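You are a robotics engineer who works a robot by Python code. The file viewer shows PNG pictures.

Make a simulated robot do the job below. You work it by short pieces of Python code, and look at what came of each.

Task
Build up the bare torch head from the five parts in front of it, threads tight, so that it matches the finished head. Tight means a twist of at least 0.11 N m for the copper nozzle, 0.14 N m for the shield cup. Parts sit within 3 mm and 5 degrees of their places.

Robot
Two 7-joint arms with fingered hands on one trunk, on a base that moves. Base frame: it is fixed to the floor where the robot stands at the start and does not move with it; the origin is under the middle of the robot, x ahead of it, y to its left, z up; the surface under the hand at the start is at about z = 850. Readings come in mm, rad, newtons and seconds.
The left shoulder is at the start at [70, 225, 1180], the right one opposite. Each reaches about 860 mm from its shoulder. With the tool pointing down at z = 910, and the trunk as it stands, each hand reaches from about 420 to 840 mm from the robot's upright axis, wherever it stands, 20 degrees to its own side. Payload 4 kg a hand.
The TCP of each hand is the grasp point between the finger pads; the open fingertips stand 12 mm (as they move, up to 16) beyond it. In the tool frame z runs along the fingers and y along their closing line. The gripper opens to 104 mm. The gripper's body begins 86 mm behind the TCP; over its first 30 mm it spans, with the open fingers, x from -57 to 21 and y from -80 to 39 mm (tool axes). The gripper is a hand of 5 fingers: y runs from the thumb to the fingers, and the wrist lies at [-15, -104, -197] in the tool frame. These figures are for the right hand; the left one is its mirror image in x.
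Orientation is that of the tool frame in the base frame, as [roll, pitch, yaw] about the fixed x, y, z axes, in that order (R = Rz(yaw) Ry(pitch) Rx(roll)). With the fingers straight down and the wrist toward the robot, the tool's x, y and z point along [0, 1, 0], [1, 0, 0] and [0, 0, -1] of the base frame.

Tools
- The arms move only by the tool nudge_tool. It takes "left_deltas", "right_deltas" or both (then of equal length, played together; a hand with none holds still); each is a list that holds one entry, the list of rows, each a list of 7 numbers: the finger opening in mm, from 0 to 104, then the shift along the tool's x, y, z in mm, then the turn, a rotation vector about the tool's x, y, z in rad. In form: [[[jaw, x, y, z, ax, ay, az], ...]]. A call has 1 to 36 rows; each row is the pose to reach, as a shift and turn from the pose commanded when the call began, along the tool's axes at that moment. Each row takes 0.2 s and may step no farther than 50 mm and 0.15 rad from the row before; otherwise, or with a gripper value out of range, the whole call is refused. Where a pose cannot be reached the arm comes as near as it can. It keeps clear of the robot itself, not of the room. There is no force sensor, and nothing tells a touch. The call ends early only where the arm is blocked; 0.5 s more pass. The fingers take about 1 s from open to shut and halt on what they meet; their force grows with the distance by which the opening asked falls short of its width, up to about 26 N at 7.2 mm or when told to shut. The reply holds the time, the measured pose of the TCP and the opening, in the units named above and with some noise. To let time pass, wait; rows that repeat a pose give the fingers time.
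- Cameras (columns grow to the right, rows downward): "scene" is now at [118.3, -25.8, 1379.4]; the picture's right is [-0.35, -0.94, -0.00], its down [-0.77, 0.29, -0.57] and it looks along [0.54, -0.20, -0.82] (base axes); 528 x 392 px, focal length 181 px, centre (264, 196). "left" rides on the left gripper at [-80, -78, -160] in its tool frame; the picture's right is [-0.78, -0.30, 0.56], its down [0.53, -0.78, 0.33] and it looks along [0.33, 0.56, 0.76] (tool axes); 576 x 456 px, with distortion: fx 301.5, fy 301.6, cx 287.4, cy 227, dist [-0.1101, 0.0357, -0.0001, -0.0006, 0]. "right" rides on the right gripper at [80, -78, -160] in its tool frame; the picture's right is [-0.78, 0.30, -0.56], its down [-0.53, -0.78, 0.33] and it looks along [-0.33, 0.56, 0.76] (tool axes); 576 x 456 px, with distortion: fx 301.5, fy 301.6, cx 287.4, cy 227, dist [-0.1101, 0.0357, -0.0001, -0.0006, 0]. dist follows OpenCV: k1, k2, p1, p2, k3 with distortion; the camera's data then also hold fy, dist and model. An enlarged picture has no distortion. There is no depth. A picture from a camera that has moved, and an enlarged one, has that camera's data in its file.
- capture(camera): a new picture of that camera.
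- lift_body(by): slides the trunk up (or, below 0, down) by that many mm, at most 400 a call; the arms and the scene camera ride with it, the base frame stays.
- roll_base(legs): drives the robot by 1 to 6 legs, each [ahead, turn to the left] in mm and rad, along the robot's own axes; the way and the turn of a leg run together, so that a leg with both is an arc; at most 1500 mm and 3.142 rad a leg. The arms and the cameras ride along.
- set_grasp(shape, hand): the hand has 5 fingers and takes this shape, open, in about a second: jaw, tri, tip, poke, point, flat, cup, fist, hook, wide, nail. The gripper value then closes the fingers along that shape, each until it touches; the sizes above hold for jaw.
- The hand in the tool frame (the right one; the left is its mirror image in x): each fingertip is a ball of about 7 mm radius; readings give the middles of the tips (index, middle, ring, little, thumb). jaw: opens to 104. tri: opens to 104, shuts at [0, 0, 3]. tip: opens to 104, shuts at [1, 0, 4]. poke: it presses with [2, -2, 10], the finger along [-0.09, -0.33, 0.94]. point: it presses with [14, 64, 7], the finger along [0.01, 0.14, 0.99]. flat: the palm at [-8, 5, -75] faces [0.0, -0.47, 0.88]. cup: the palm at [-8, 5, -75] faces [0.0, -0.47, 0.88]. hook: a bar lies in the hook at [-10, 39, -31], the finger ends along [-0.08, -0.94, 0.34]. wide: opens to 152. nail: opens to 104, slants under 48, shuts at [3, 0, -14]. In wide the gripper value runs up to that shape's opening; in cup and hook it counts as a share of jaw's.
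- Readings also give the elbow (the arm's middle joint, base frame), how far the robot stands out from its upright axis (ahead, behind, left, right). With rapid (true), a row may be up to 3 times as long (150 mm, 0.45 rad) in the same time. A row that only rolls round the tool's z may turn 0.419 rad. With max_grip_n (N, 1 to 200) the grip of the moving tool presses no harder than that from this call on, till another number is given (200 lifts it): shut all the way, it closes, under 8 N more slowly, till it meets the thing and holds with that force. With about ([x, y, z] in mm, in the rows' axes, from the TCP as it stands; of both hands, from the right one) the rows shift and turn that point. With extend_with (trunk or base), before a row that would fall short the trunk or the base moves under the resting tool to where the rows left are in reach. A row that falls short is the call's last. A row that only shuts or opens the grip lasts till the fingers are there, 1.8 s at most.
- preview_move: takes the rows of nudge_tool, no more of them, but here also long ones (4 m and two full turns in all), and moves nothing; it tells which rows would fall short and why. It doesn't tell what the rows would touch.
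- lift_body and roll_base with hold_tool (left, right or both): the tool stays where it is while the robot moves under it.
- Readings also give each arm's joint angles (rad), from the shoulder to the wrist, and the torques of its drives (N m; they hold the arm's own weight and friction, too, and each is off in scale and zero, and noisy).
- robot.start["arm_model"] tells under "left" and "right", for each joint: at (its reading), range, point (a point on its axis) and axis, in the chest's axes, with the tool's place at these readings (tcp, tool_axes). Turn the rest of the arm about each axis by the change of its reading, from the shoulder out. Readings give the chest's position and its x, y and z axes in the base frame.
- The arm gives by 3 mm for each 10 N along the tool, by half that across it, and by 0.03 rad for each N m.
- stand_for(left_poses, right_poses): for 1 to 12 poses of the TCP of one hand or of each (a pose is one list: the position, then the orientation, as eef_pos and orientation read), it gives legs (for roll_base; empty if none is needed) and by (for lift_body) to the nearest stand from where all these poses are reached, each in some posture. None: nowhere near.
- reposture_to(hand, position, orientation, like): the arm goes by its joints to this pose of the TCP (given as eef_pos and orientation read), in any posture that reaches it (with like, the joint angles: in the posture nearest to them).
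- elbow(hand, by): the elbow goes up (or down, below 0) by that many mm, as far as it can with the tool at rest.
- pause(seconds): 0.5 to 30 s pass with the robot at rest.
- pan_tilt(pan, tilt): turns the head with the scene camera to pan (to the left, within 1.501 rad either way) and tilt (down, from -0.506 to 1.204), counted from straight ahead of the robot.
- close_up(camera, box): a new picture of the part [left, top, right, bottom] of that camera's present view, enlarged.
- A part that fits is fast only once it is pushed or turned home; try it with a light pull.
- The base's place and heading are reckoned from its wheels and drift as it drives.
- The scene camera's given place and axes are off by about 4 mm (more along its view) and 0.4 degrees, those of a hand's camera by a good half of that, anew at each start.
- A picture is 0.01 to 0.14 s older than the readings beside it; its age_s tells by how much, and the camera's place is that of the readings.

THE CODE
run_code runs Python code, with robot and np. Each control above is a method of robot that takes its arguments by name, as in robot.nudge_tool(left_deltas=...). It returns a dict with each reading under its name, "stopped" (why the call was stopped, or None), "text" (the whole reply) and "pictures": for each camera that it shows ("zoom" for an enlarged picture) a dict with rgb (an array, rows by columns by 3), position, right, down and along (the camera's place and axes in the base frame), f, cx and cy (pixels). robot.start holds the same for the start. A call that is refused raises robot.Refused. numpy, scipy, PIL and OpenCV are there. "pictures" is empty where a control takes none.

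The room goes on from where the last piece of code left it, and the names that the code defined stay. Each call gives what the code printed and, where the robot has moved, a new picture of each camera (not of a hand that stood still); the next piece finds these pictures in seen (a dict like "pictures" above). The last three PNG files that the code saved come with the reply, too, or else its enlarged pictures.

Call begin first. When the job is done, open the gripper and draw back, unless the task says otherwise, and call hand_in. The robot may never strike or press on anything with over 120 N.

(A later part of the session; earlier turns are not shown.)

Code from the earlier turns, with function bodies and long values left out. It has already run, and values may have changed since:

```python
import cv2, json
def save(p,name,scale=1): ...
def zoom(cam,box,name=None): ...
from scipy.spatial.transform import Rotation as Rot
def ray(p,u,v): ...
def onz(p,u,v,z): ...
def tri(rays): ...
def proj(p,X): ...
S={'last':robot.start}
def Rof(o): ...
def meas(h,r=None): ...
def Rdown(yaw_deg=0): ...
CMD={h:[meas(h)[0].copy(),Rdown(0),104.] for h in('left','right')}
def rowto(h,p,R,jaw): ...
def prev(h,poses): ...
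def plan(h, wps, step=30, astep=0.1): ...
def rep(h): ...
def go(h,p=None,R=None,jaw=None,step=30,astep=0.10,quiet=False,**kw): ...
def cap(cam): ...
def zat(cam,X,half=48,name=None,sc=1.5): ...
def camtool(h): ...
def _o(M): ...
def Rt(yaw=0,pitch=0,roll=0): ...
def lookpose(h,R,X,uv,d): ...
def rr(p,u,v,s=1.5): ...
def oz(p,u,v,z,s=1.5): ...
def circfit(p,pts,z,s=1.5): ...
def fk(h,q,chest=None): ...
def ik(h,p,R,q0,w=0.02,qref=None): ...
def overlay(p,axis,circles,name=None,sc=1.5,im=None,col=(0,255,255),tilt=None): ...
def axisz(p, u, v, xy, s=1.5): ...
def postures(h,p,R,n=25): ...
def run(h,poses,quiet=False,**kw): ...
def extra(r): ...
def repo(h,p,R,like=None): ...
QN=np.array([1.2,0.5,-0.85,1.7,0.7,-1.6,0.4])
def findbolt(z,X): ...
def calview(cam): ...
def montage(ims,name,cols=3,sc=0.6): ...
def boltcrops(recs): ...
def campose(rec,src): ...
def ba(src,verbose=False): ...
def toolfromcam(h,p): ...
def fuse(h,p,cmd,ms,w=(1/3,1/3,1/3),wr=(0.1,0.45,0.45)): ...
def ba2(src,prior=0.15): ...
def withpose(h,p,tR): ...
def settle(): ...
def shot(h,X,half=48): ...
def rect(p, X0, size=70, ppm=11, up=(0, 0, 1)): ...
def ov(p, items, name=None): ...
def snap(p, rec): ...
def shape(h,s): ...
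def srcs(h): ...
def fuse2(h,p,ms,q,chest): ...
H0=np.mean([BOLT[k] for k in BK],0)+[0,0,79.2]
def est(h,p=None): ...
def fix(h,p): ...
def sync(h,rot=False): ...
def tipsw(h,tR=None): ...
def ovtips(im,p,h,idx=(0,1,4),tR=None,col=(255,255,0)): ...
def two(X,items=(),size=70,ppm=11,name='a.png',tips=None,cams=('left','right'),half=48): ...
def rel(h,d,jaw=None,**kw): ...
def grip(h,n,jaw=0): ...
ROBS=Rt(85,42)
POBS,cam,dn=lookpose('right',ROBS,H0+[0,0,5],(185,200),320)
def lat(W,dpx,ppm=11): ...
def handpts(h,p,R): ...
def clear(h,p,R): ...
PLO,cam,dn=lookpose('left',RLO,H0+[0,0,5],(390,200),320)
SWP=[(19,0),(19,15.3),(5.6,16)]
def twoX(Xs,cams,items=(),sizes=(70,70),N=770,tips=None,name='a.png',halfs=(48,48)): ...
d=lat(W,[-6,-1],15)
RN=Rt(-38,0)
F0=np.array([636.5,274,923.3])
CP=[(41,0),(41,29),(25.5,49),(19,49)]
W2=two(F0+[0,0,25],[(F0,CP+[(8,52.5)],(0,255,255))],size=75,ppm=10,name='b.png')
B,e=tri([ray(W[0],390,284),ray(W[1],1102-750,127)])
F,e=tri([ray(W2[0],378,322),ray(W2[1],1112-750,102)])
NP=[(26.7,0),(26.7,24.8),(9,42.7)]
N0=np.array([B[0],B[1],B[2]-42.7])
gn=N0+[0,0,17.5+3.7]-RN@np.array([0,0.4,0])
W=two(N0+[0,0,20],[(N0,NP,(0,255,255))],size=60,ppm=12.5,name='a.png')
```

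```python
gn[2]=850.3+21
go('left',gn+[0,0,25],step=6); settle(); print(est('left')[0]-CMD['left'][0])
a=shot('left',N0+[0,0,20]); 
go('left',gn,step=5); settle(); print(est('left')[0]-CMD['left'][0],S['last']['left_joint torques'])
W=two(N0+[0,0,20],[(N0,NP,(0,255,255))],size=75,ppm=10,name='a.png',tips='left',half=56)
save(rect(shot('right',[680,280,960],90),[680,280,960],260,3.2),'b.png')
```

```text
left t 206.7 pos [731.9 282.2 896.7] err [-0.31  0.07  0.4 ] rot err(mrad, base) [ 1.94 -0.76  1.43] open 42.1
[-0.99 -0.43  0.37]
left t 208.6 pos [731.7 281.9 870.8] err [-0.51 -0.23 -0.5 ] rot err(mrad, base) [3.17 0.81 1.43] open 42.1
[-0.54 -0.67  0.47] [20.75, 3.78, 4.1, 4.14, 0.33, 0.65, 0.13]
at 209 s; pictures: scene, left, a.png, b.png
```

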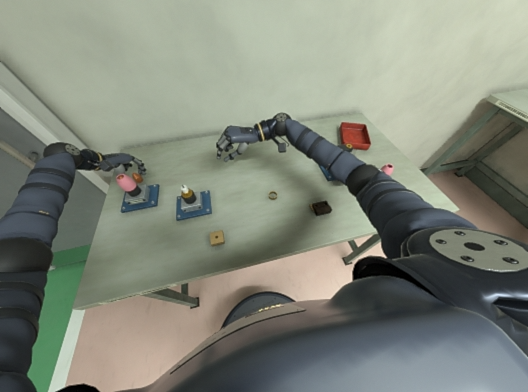

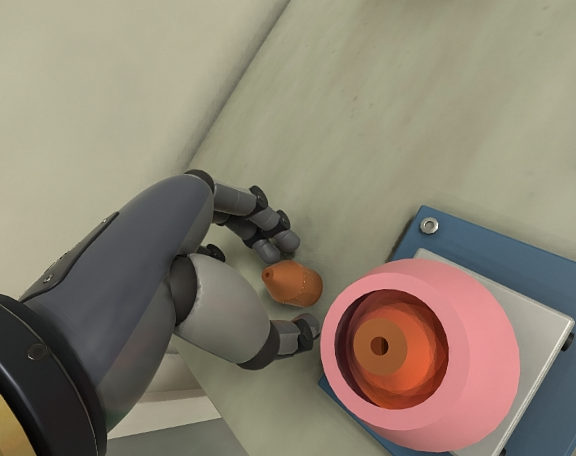

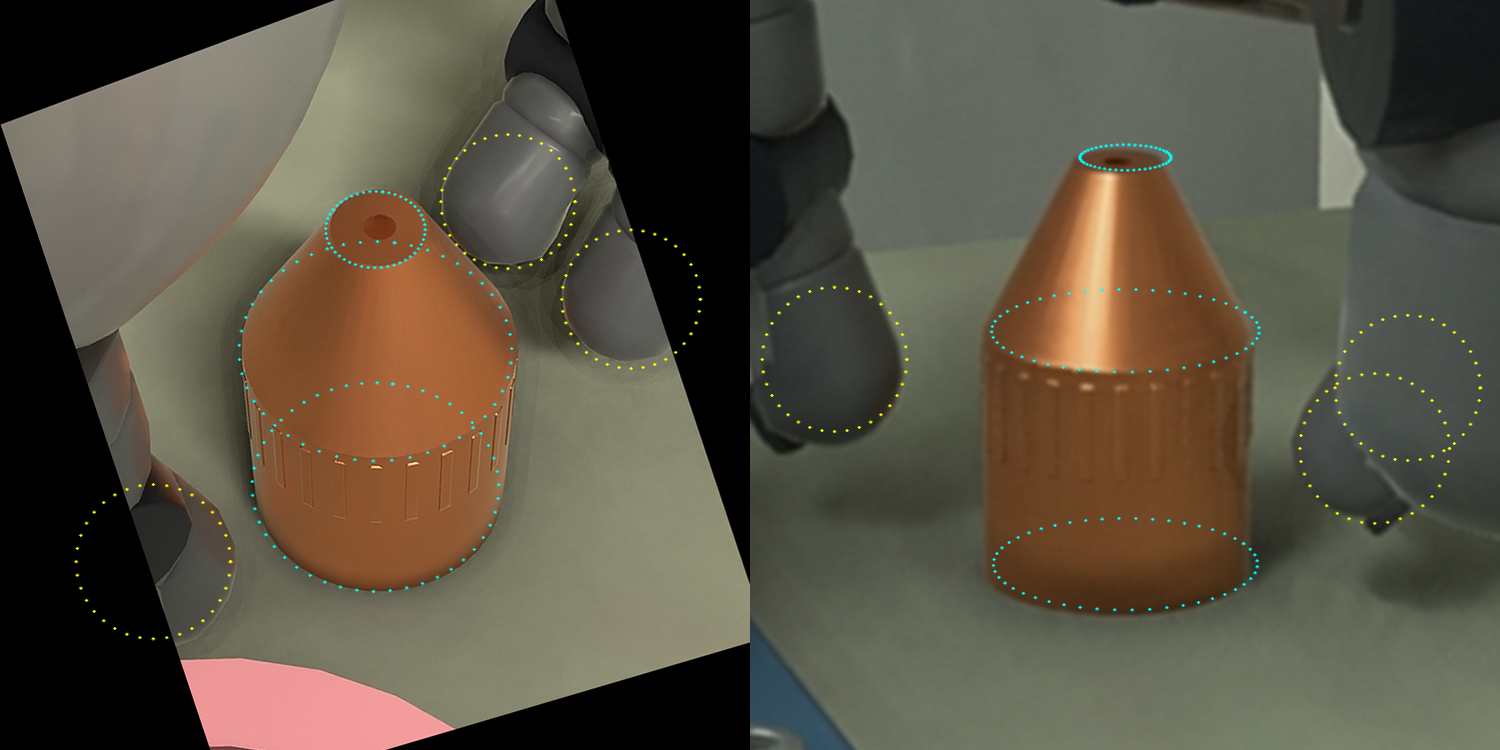

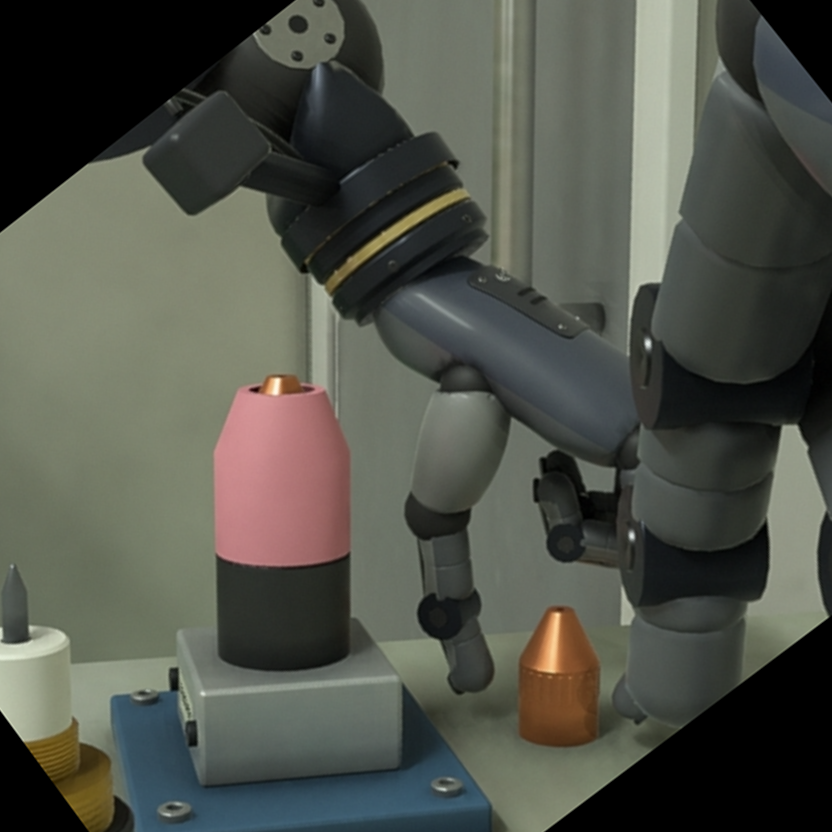

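```python
rel('left',[0.4,0.2,0],jaw=32); settle()
grip('left',7)
rel('left',[0,0,20],step=4); settle()
W=two(N0+[0,0,40],[(N0+[0,0,20],NP,(0,255,255))],size=75,ppm=10,name='a.png',half=56)
print(S['last']['left_opening'],S['last']['left_fingertips'])
```

```text
left t 210.2 pos [732.  281.9 871.2] err [-0.61 -0.43 -0.1 ] rot err(mrad, base) [3.17 0.81 1.43] open 31.9
left t 211.8 pos [731.9 281.8 871.3] err [-0.71 -0.53  0.  ] rot err(mrad, base) [3.17 0.81 1.43] open 22.9
22.5 [[-8.9, 18.1, 2.7], [9.5, 18.6, 4.3], [24.4, -7.1, -60.8], [36.3, -8.3, -66.2], [0.0, -18.2, 2.7]]
left t 213.7 pos [731.8 281.5 891.2] err [-0.81 -0.83 -0.1 ] rot err(mrad, base) [ 1.94 -0.76  1.43] open 20.8
20.8 [[-8.8, 16.8, 4.0], [9.5, 18.6, 4.3], [24.6, -4.3, -65.3], [36.4, -5.4, -69.6], [0.0, -18.2, 2.7]]
at 214 s; pictures: scene, left, a.png
```

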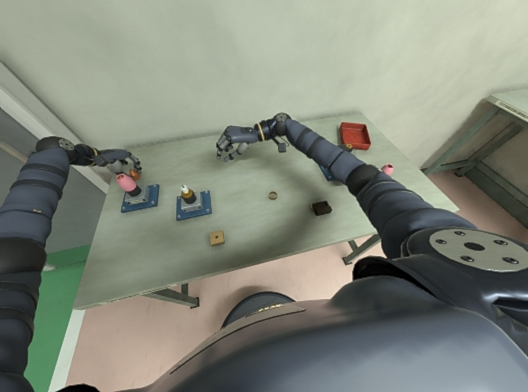

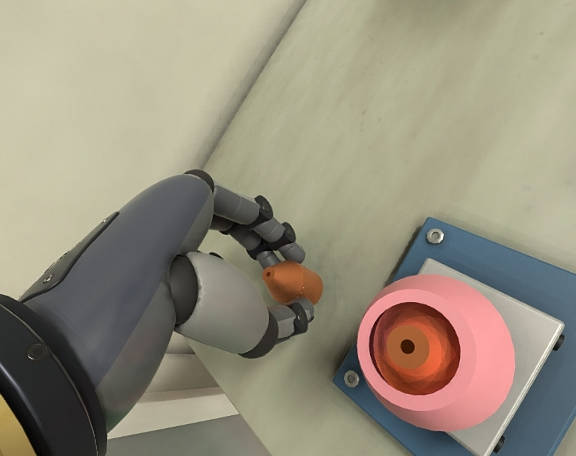

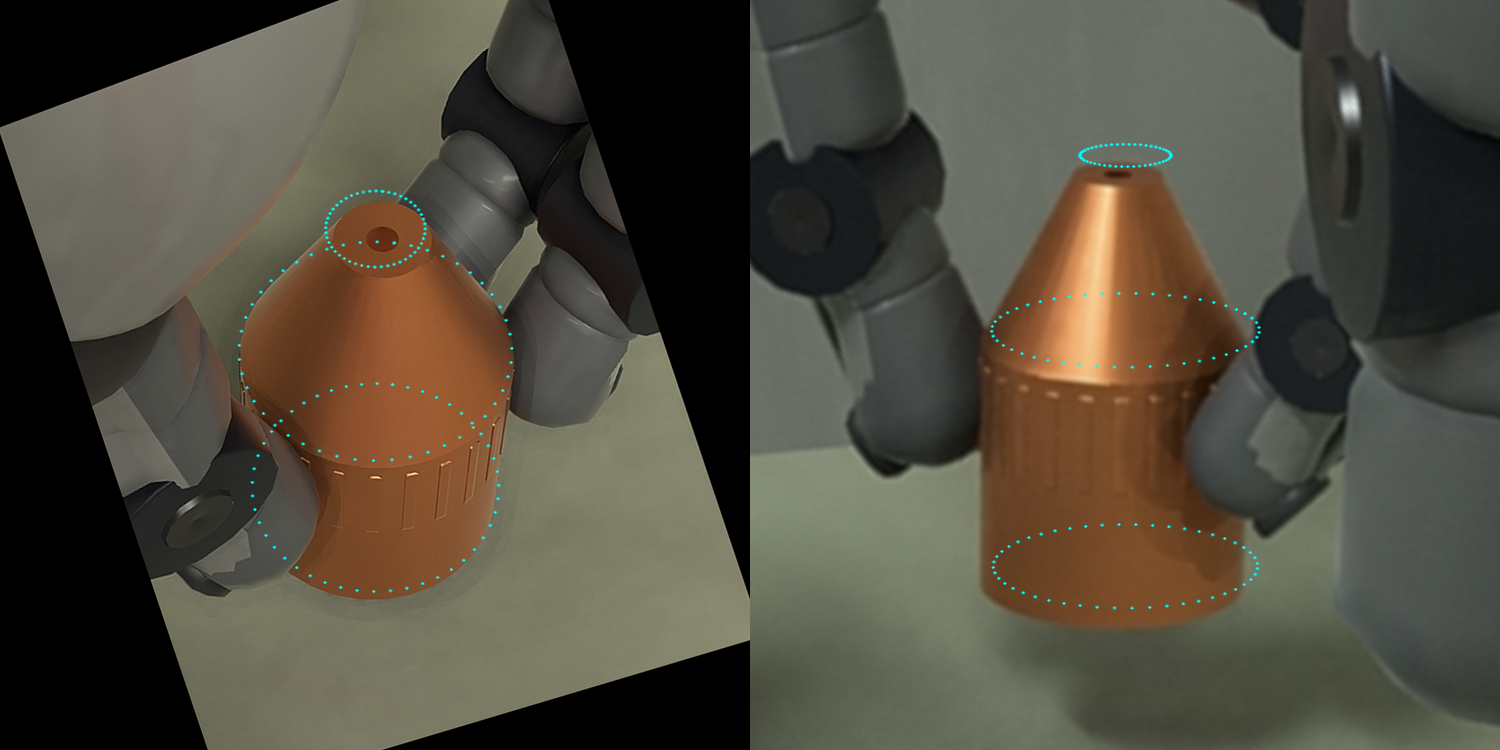

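```python
rel('left',[0,0,150],step=12)
go('left',[H0[0],H0[1],1040],Rt(-38,0),step=15); sync('left')
q=np.array(S['last']['left_joint angles']); q0=q.copy()
for rg in(range(-40,61,20),range(-60,-181,-20)):
    q=q0.copy()
    for yaw in rg:
        q,e,m=ik('left',np.array([H0[0],H0[1],957]),Rt(yaw,0),q); print(yaw,q,round(e,2),round(m,2),fk('left',q)[2][3])
go('left',[H0[0]-0.5,H0[1]+0.5,H0[2]+30+8+22.5],step=6); settle()
print([l for l in S['last']['text'].split('\n') if 'allow' in l])
W=two(H0+[0,0,45],[],size=75,ppm=10,name='a.png',half=56)
```

```text
left t 217.3 pos [ 732.4  282.2 1041.9] err [-0.21 -0.13  0.6 ] rot err(mrad, base) [3.17 0.81 1.43] open 20.1
left t 221.5 pos [ 534.4   93.9 1039.6] err [ 0.17  0.77 -0.4 ] rot err(mrad, base) [ 4.75 -0.42  1.43] open 20.3
sync left [0.19 0.22 0.36] [3.55 0.25 0.04]
-40 [ 1.    0.69 -1.    1.92  0.99 -1.27  0.35] 0.0 0.59 [ 300.58  421.1  1066.88]
-20 [ 0.98  0.63 -1.    1.99  0.74 -1.45  0.76] 0.0 0.53 [ 306.74  404.86 1055.36]
0 [ 0.98  0.53 -1.02  2.    0.56 -1.69  1.09] 0.0 0.32 [ 319.4   377.24 1045.39]
20 [ 0.98  0.41 -1.03  1.94  0.43 -1.94  1.36] 0.0 0.07 [ 332.88  342.   1037.36]
40 [ 1.28  0.4  -1.38  1.83  0.72 -1.99  1.91] 0.0 0.02 [ 369.87  336.54 1116.21]
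60 [ 1.49  0.32 -1.61  1.69  1.04 -1.99  2.34] 0.0 0.02 [ 388.81  309.58 1174.14]
-60 [ 1.    0.67 -0.95  1.8   1.26 -1.24 -0.12] 0.0 0.71 [ 302.54  418.54 1066.55]
-80 [ 1.03  0.62 -0.92  1.65  1.48 -1.34 -0.56] 0.0 0.67 [ 314.41  403.44 1066.75]
-100 [ 1.07  0.53 -0.92  1.48  1.63 -1.5  -0.95] 0.0 0.5 [ 332.61  379.48 1071.54]
-120 [ 1.13  0.44 -0.95  1.3   1.71 -1.7  -1.29] 0.0 0.31 [ 352.46  350.04 1082.05]
-140 [ 1.2   0.34 -1.01  1.14  1.72 -1.88 -1.62] 0.0 0.12 [ 369.91  317.96 1096.34]
-160 [ 1.31  0.26 -1.19  1.01  1.79 -1.99 -1.95] 0.0 0.02 [ 384.87  293.13 1125.29]
-180 [ 1.48  0.2  -1.55  0.94  1.96 -1.99 -2.32] 0.0 0.02 [ 396.26  271.57 1171.44]
left t 223.8 pos [ 532.5   93.  1001.7] err [-1.23 -0.63 -0.6 ] rot err(mrad, base) [3.17 0.81 1.43] open 22.5
[]
at 224 s; pictures: scene, left, a.png
```

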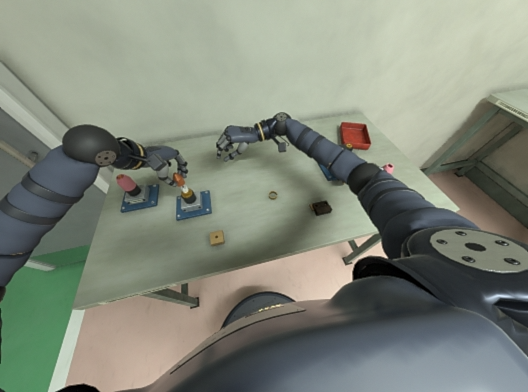

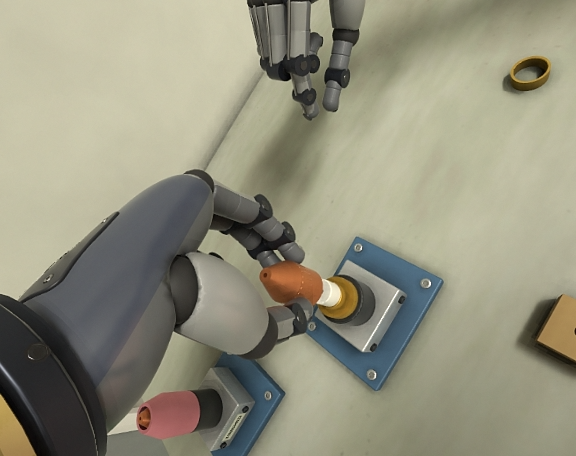

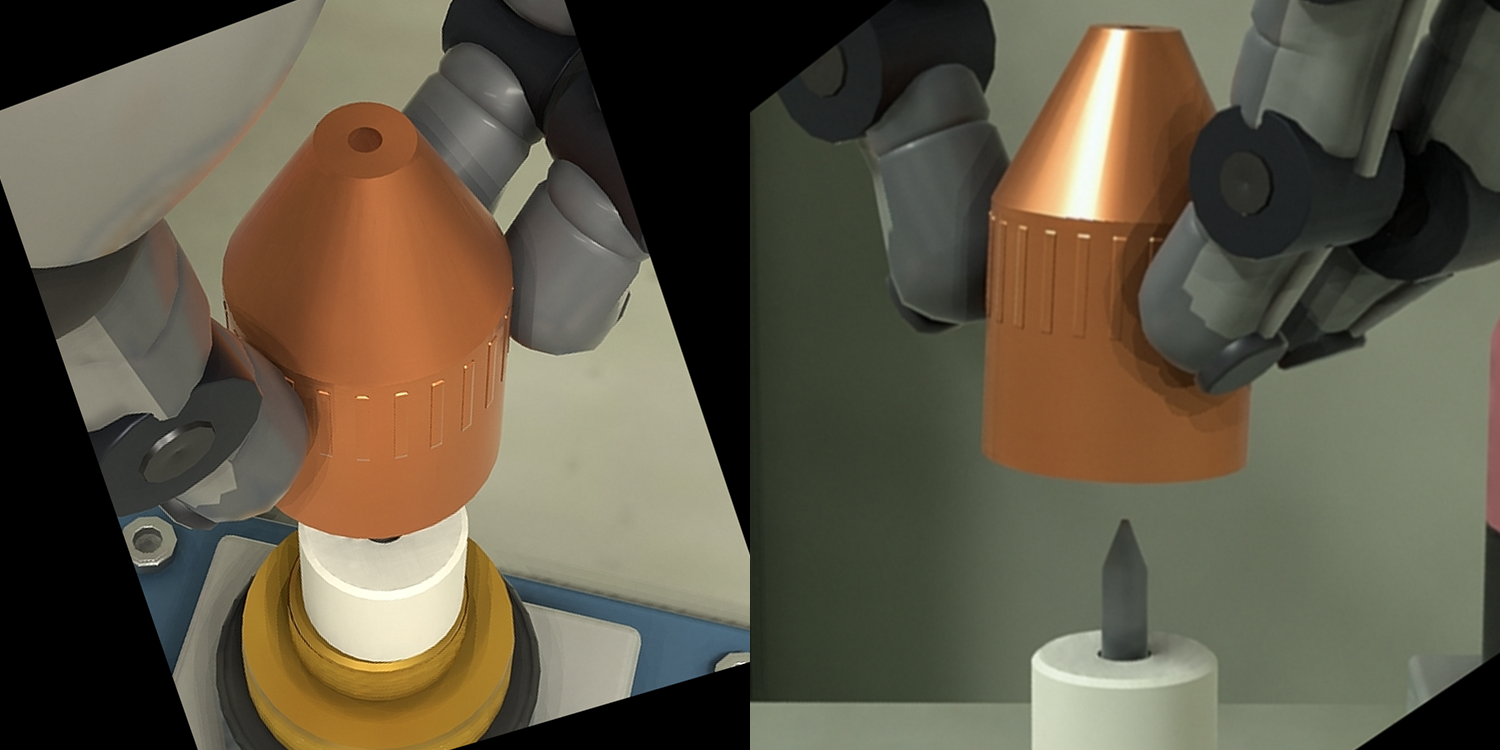

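```python
def planeaxis(W,tops,bots):
    ns=[]
    for w,a,b in zip(W,tops,bots):
        ns.append(np.cross(ray(w,*a)[1],ray(w,*b)[1]))
    ax=np.cross(*ns); ax/=np.linalg.norm(ax); return ax*np.sign(ax[2])
ax=planeaxis(W,[(365,140),(385.5,27)],[(366,436),(365.5,458)]); print(ax, np.degrees(ax))
B,e=tri([ray(W[0],366,436),ray(W[1],365.5,458)]); print(B,e)
d=lat(W,[366-379,365.5-376],10); print(d)
def straighten(h,ax,piv,shift):
    Q=Rot.from_rotvec(np.cross(ax,[0,0,1])).as_matrix(); p,R,_=CMD[h]
    return piv+Q@(p-piv)+np.array(shift),Q@R
p,R=straighten('left',ax,B,[-d[0],-d[1],-14])
go('left',p,R,step=3); settle()
W=two(H0+[0,0,32],[],size=75,ppm=10,name='a.png',half=56)
```

```text
[0.05 0.01 1.  ] [ 2.68  0.29 57.23]
[533.    93.86 977.91] [0.4120066526046559, 0.41200665260474695]
[-0.92  1.18]
left t 225.6 pos [532.7  91.5 987.6] err [-0.81 -0.83 -0.71] rot err(mrad, base) [ 0.32 -0.09 -1.12] open 22.5
at 226 s; pictures: scene, left, a.png
```

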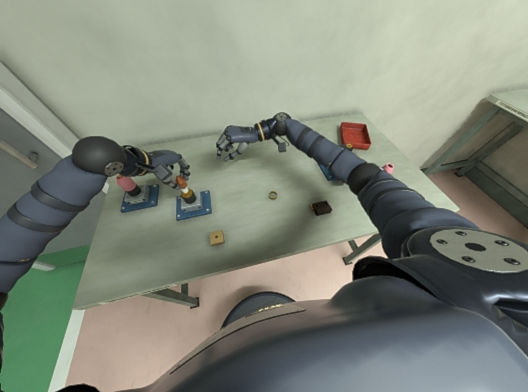

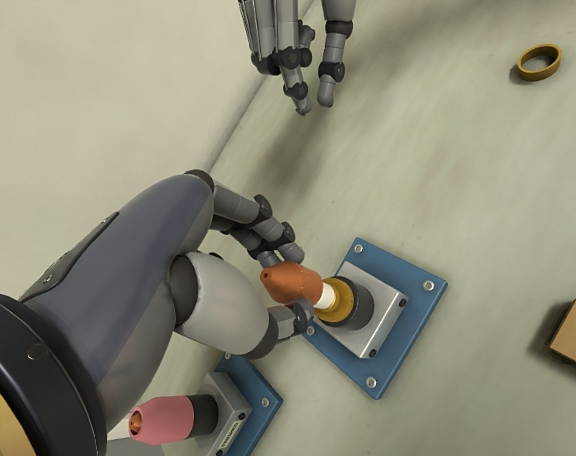

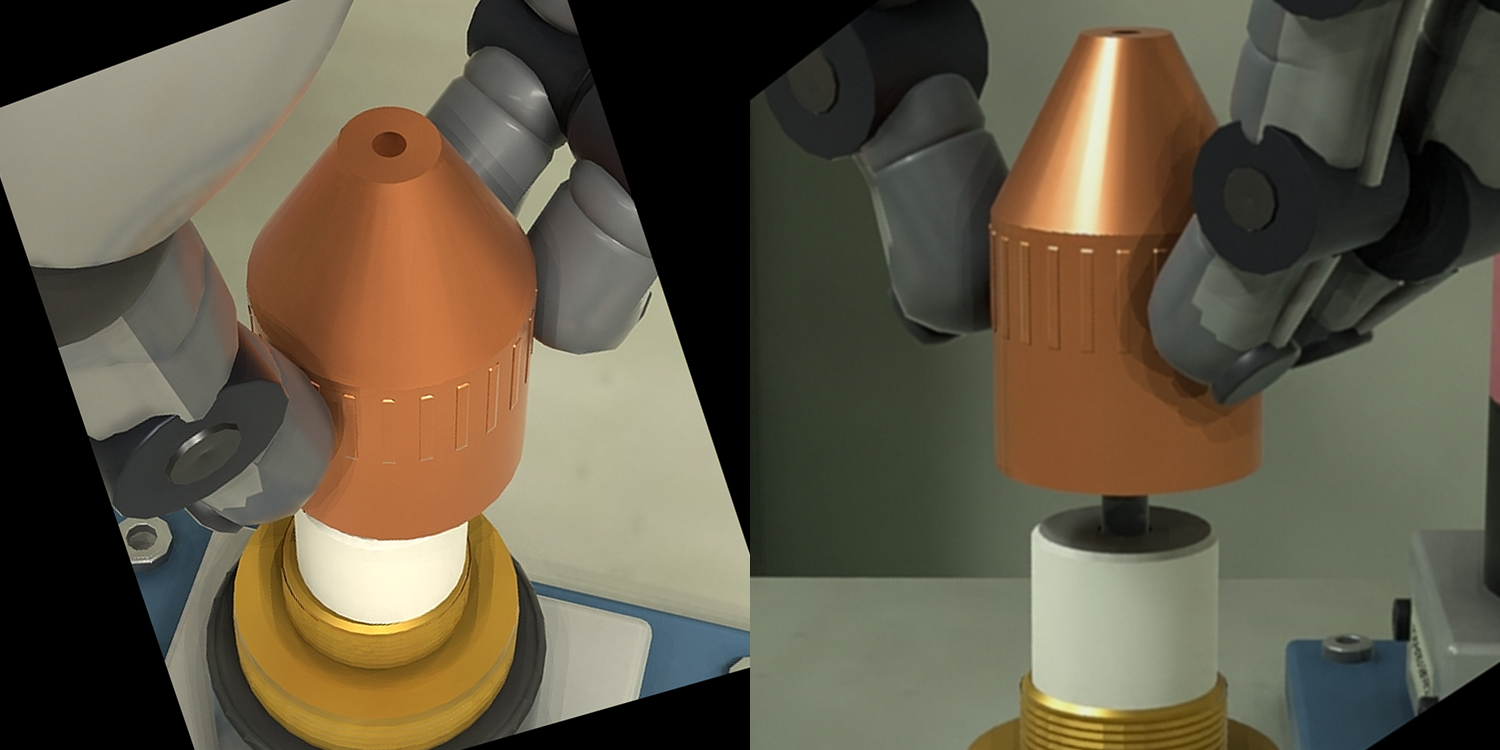

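```python
d=lat(W,[14,3],10); print(d)
rel('left',[-d[0],-d[1],-3],step=3); rel('left',[0,0,-14],step=2); settle(); print(S['last']['left_joint torques'])
W=two(H0+[0,0,18],[],size=75,ppm=10,name='a.png',half=56)
```

```text
[ 0.14 -1.39]
left t 226.8 pos [533.2  92.1 984.6] err [-0.17 -1.62 -0.71] rot err(mrad, base) [-1.53 -2.46 -2.22] open 22.5
left t 228.4 pos [533.7  93.3 972.4] err [ 0.33 -0.42  1.09] rot err(mrad, base) [ 0.49 -1.5   0.85] open 22.5
[15.28, 2.5, 7.13, 2.25, -0.42, 0.86, 0.12]
at 229 s; pictures: scene, left, a.png
```

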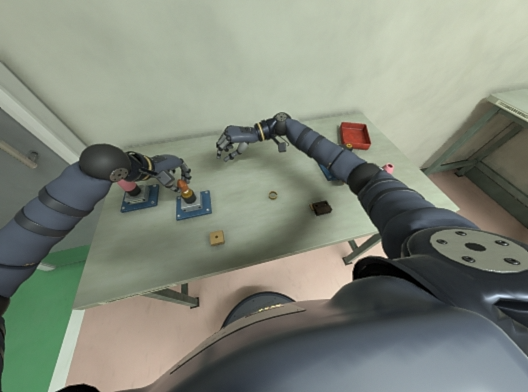

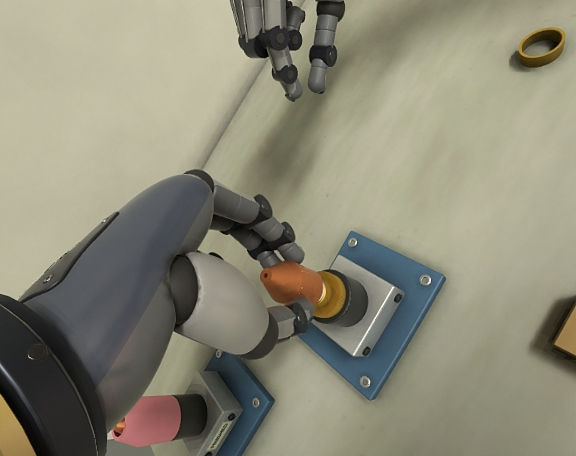

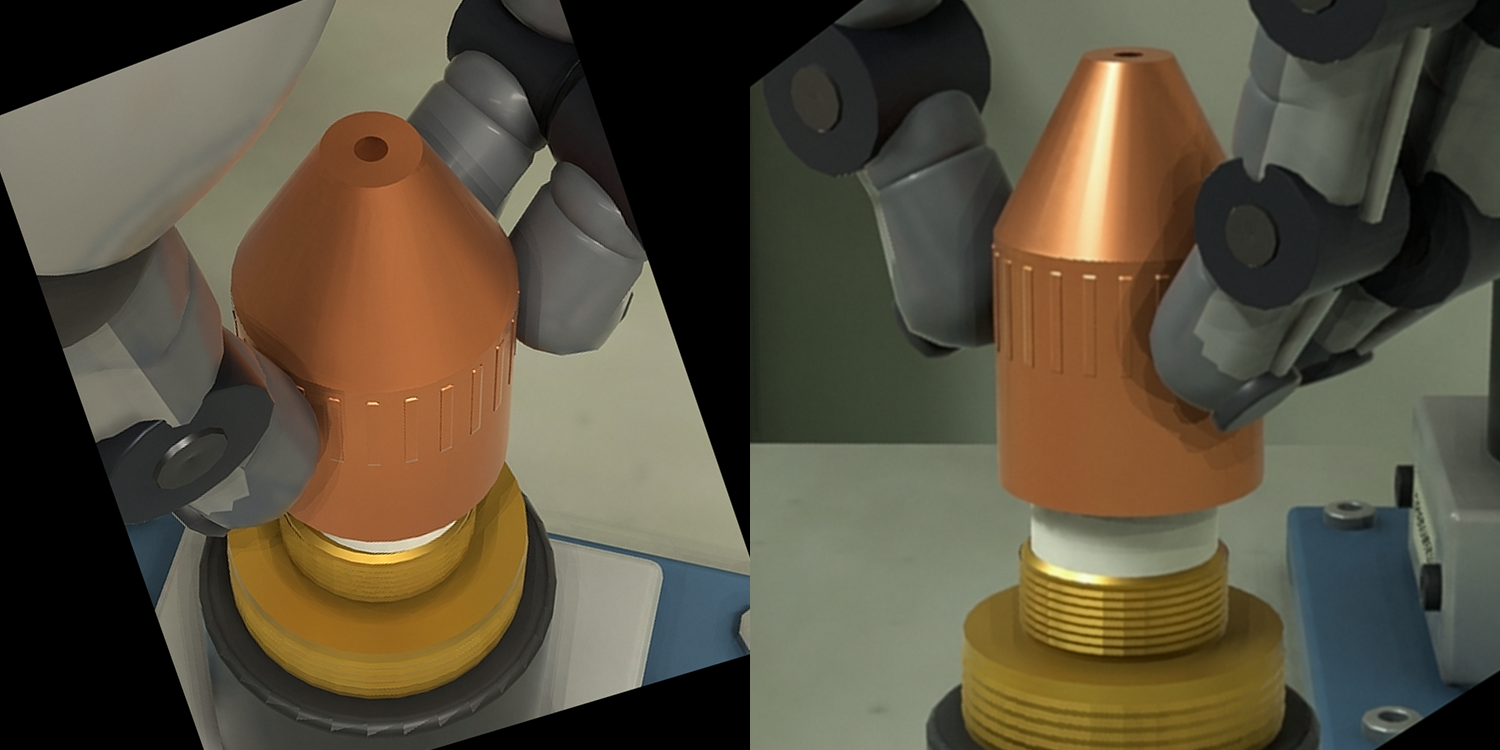

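```python
def jac(h,q):
    p0,R0,_=fk(h,q); J=np.zeros((6,7))
    for i in range(7):
        qq=np.array(q,float); qq[i]+=1e-4; p,R,_=fk(h,qq)
        J[:3,i]=(p-p0)/1e-4/1000; J[3:,i]=Rot.from_matrix(R@R0.T).as_rotvec()/1e-4
    return J
def tq(h,n=4):
    T=[]
    for i in range(n): settle(); T.append(S['last'][h+'_joint torques'])
    return np.mean(T,0)
SIG=np.array([.5,.5,.3,.3,.06,.06,.03])
def wrench(h,dt):
    J=jac(h,S['last'][h+'_joint angles']); A=np.r_[J.T/SIG[:,None],np.diag([.02,.02,.02,4,4,1])]
    return np.linalg.lstsq(A,np.r_[dt/SIG,np.zeros(6)],rcond=None)[0]
d=lat(W,[-1,7],10)
rel('left',[-d[0],-d[1],-3],step=1.5); T0=tq('left',2)
for i in range(5):
    rel('left',[0,0,-2 if i<2 else -1.5],step=1,quiet=True); T=tq('left',2); w=wrench('left',T-T0); print(CMD['left'][0],est('left')[0],w)
    if w[2]<-4: break
W=two(H0+[0,0,12],[],size=75,ppm=10,name='a.png',half=56)
```

```text
left t 229.8 pos [532.6  93.1 968.2] err [-0.04 -0.42 -0.11] rot err(mrad, base) [-0.74 -3.07 -2.22] open 23.4
[532.64  93.52 966.31] [531.78  93.07 965.9 ] [ 0.26 -0.6  -0.04  0.1   0.04  0.03]
[532.64  93.52 964.31] [531.25  92.44 963.74] [ 0.04  0.04  0.1   0.01  0.02 -0.01]
[532.64  93.52 962.81] [531.78  92.71 962.96] [-0.02 -0.27  0.02  0.04 -0.01  0.02]
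[532.64  93.52 961.31] [531.85  93.25 961.25] [-0.24 -0.14  0.27  0.04 -0.03  0.04]
[532.64  93.52 959.81] [532.04  93.07 959.34] [ 0.19 -0.31 -0.05  0.06 -0.01  0.02]
at 239 s; pictures: scene, left, a.png
```

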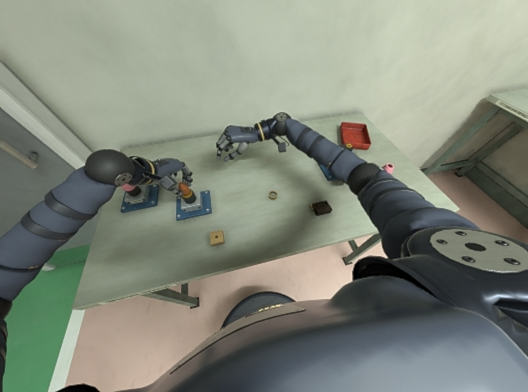

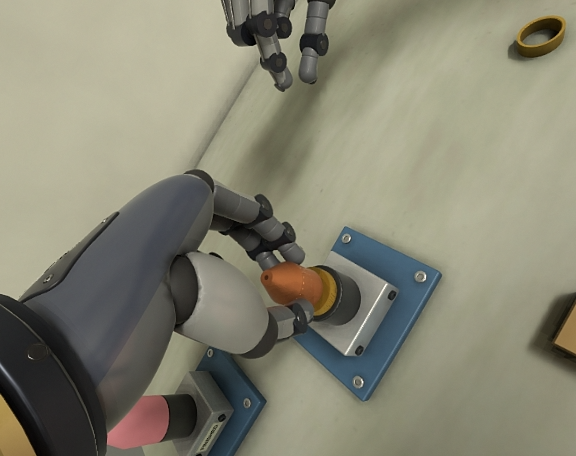

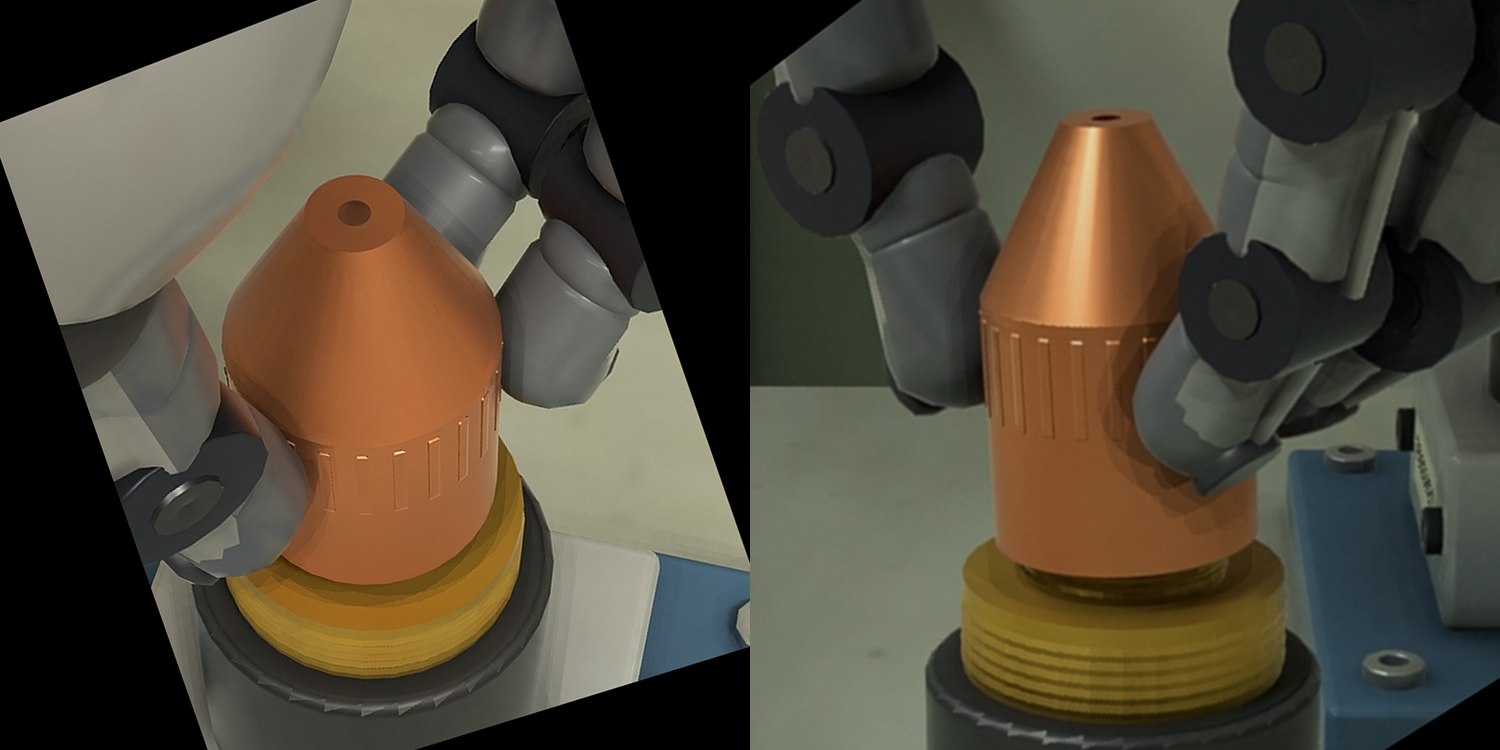

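```python
d=lat(W,[-9,-8],10); print(d)
rel('left',[-d[0],-d[1],0]); T=tq('left',2); print(wrench('left',T-T0))
for i in range(4):
    rel('left',[0,0,-0.8],step=1,quiet=True); T=tq('left',2); w=wrench('left',T-T0); print(CMD['left'][0],est('left')[0],w)
    if w[2]<-2: break
W=two(H0+[0,0,12],[],size=75,ppm=10,name='a.png',half=56)
```

```text
[-0.71  0.81]
left t 239.8 pos [531.6  92.3 959.7] err [-1.75 -0.41 -0.11] rot err(mrad, base) [-1.08 -0.27 -0.15] open 22.0
[ 1.32 -1.65  0.64  0.06 -0.05  0.03]
[533.35  92.71 959.01] [531.74  92.11 958.83] [-0.18 -0.47 -1.19  0.03 -0.08  0.06]
[533.35  92.71 958.21] [531.65  92.47 958.39] [-0.03 -0.5  -3.32 -0.   -0.04 -0.01]
at 244 s; pictures: scene, a.png
```

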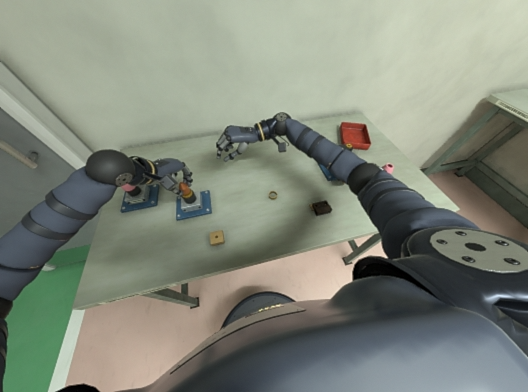

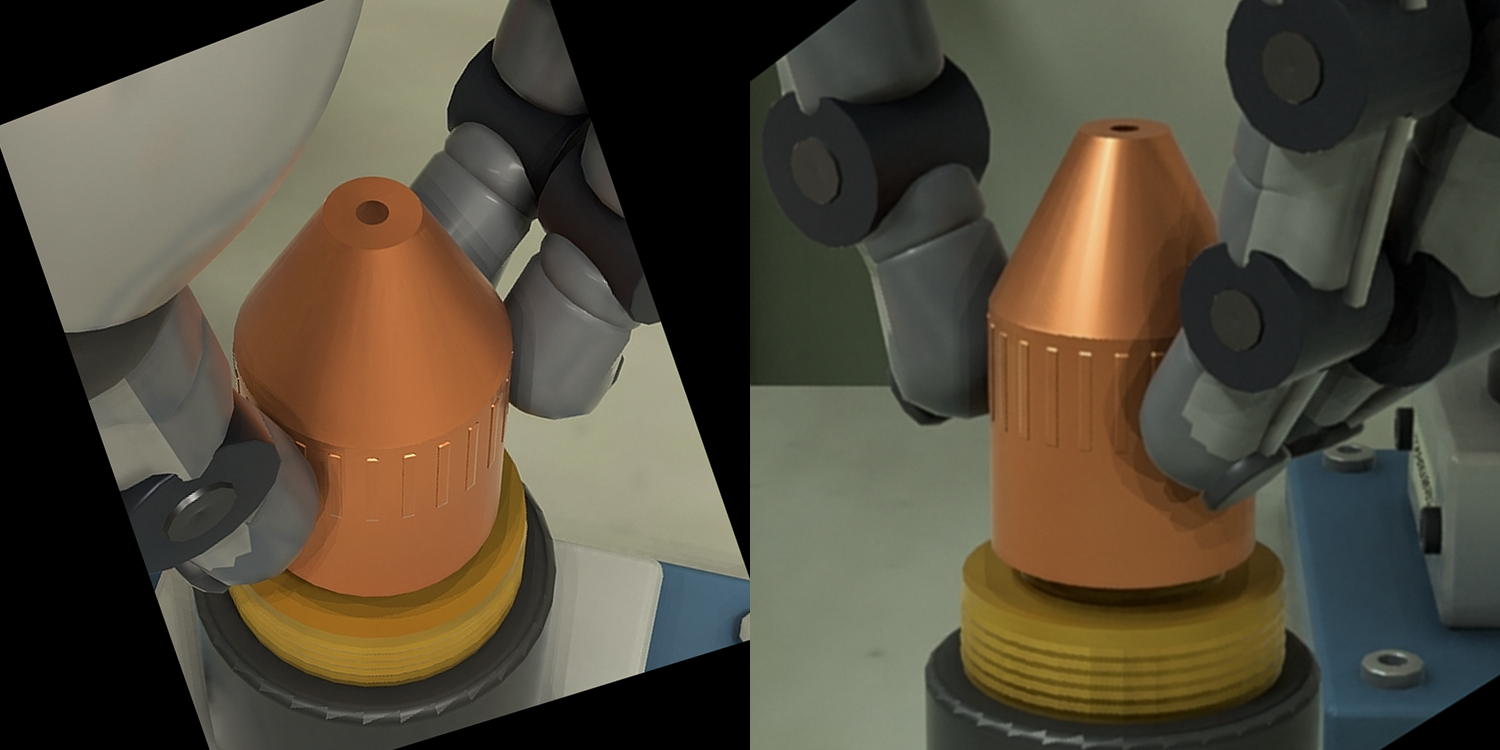

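```python
t,R=W[0]['tool']; X=onz(W[0],372,212,979.5); print('axis minus TCP',X-t,R.T@(X-t))
PIV=CMD['left'][0]+np.array([1.2,-0.2,0]); 
def turnposes(h,deg,piv,dz=0,step=0.05):
    p,R,j=CMD[h]; n=max(1,int(np.ceil(abs(np.radians(deg))/step))); out=[]
    for i in range(1,n+1):
        Q=Rot.from_euler('z',deg*i/n,degrees=True).as_matrix(); out.append((piv+Q@(p-piv)+[0,0,dz*i/n],Q@R,j))
    return out
def yaw(h):
    y=CMD[h][1][:,1]; return np.degrees(np.arctan2(y[1],y[0]))
def side(cam,X=None,size=75,ppm=10):
    X=H0+[0,0,12] if X is None else X
    return rect(shot(cam,X,56 if cam=='left' else 48),X,size,ppm)
def tiprow(p):
    im=p['rgb'].astype(float); c=int(p['cx']); col=im[:,c-42:c-22].mean(1)/2+im[:,c+22:c+42].mean(1)/2
    s=col[:,0]-col[:,1]; i=np.argmax(s>18); return i-(s[i]-18)/(s[i]-s[i-1]+1e-9)
print(tiprow(W[1]))
ims=[]
for k in range(2):
    run('left',turnposes('left',-22.5,PIV),quiet=True); T=tq('left',2); 
    b=side('right'); a=side('left'); ims+=[a['rgb'],b['rgb']]
    print(round(yaw('left'),1),est('left')[0]-CMD['left'][0],wrench('left',T-T0),tiprow(b),S['last']['left_opening'])
montage(ims,'a.png',2,0.8)
```

```text
axis minus TCP [ 0.73  0.68 21.11] [  1.66   0.92 -21.05]
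121.3172690764149
-60.5 [-0.17 -0.81  0.63] [ 1.43 -2.66 -2.46 -0.21  0.24 -0.29] 137.20000000064002 19.2
-83.0 [-1.39 -0.67  0.49] [-0.78 -1.59  0.74 -0.27  0.35 -0.35] 466.8695652176182 21.0
at 249 s; pictures: scene, left, a.png
```

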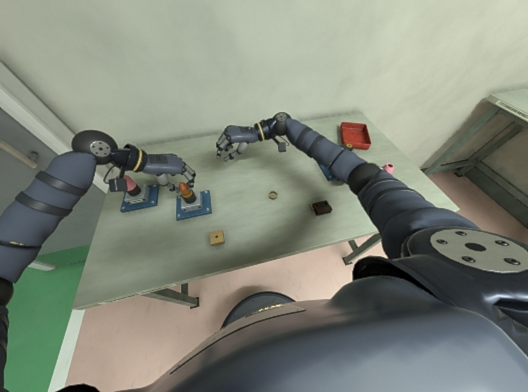

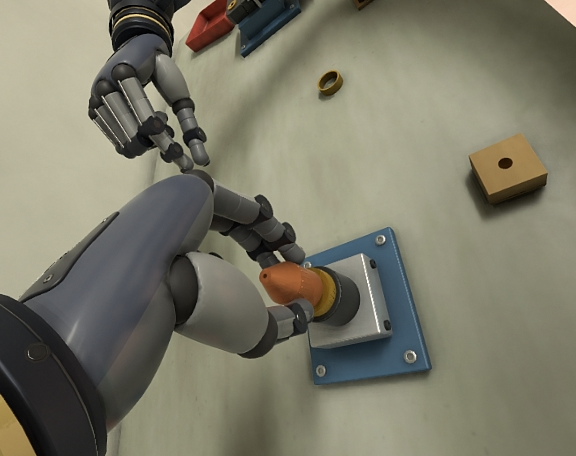

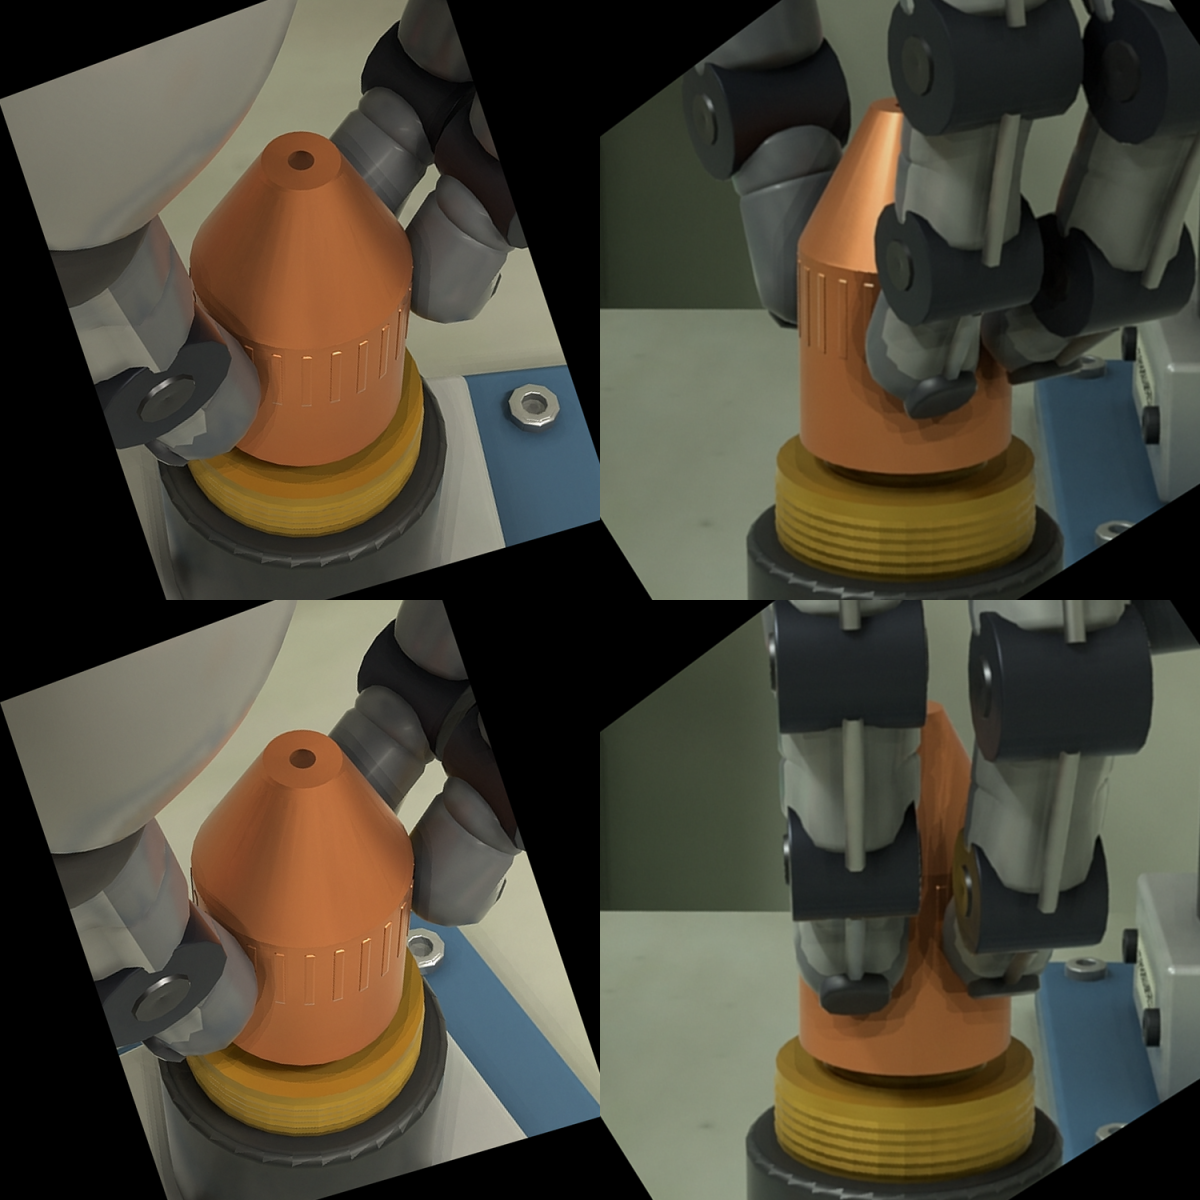

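```python
def gap(p):
    # front lower edge of the nozzle against the front lower edge of the brass step, in px
    im=cv2.GaussianBlur(p['rgb'].astype(np.float32),(0,0),1); c=int(p['cx']); col=im[:,c-15:c+15].mean(1)
    cop=(col[:,0]-col[:,1])/(col[:,0]+10); 
    g=np.gradient(col[:,0]); i=560+np.argmin(g[560:630]); j=695+np.argmin(g[695:740])
    f=lambda i:i+0.5*(g[i-1]-g[i+1])/(g[i-1]-2*g[i]+g[i+1])
    return round(float(f(i)),1),round(float(f(j)),1)
print(gap(W[1]),gap(b))
run('left',turnposes('left',-45,PIV,dz=-0.6),quiet=True); T=tq('left',2); b=side('right'); a=side('left'); ims=[a['rgb'],b['rgb']]
print(round(yaw('left'),1),est('left')[0]-CMD['left'][0],wrench('left',T-T0),gap(b),S['last']['left_opening'],S['last']['left_joint angles'])
go('left',jaw=42,quiet=True); T1=tq('left',2); print(wrench('left',T-T1))
run('left',turnposes('left',128,PIV,step=0.12),quiet=True); settle(); b=side('right'); a=side('left'); ims+=[a['rgb'],b['rgb']]
print(round(yaw('left'),1),est('left')[0]-CMD['left'][0],gap(b),S['last']['left_joint angles'])
montage(ims,'a.png',2,0.8)
```

```text
(588.2, 713.6) (593.9, 718.6)
-128.0 [-1.48 -0.02  0.15] [-2.74 -3.37  1.39  0.14  0.38 -0.44] (595.2, 718.9) 20.8 [1.178, 0.436, -1.019, 1.246, 1.796, -1.714, -1.454]
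[-1.4  -2.46 -2.38  0.01 -0.11  0.04]
-0.0 [-0.72 -0.26  0.13] (589.0, 712.6) [1.005, 0.534, -1.075, 2.012, 0.532, -1.695, 1.115]
at 261 s; pictures: scene, left, a.png
```

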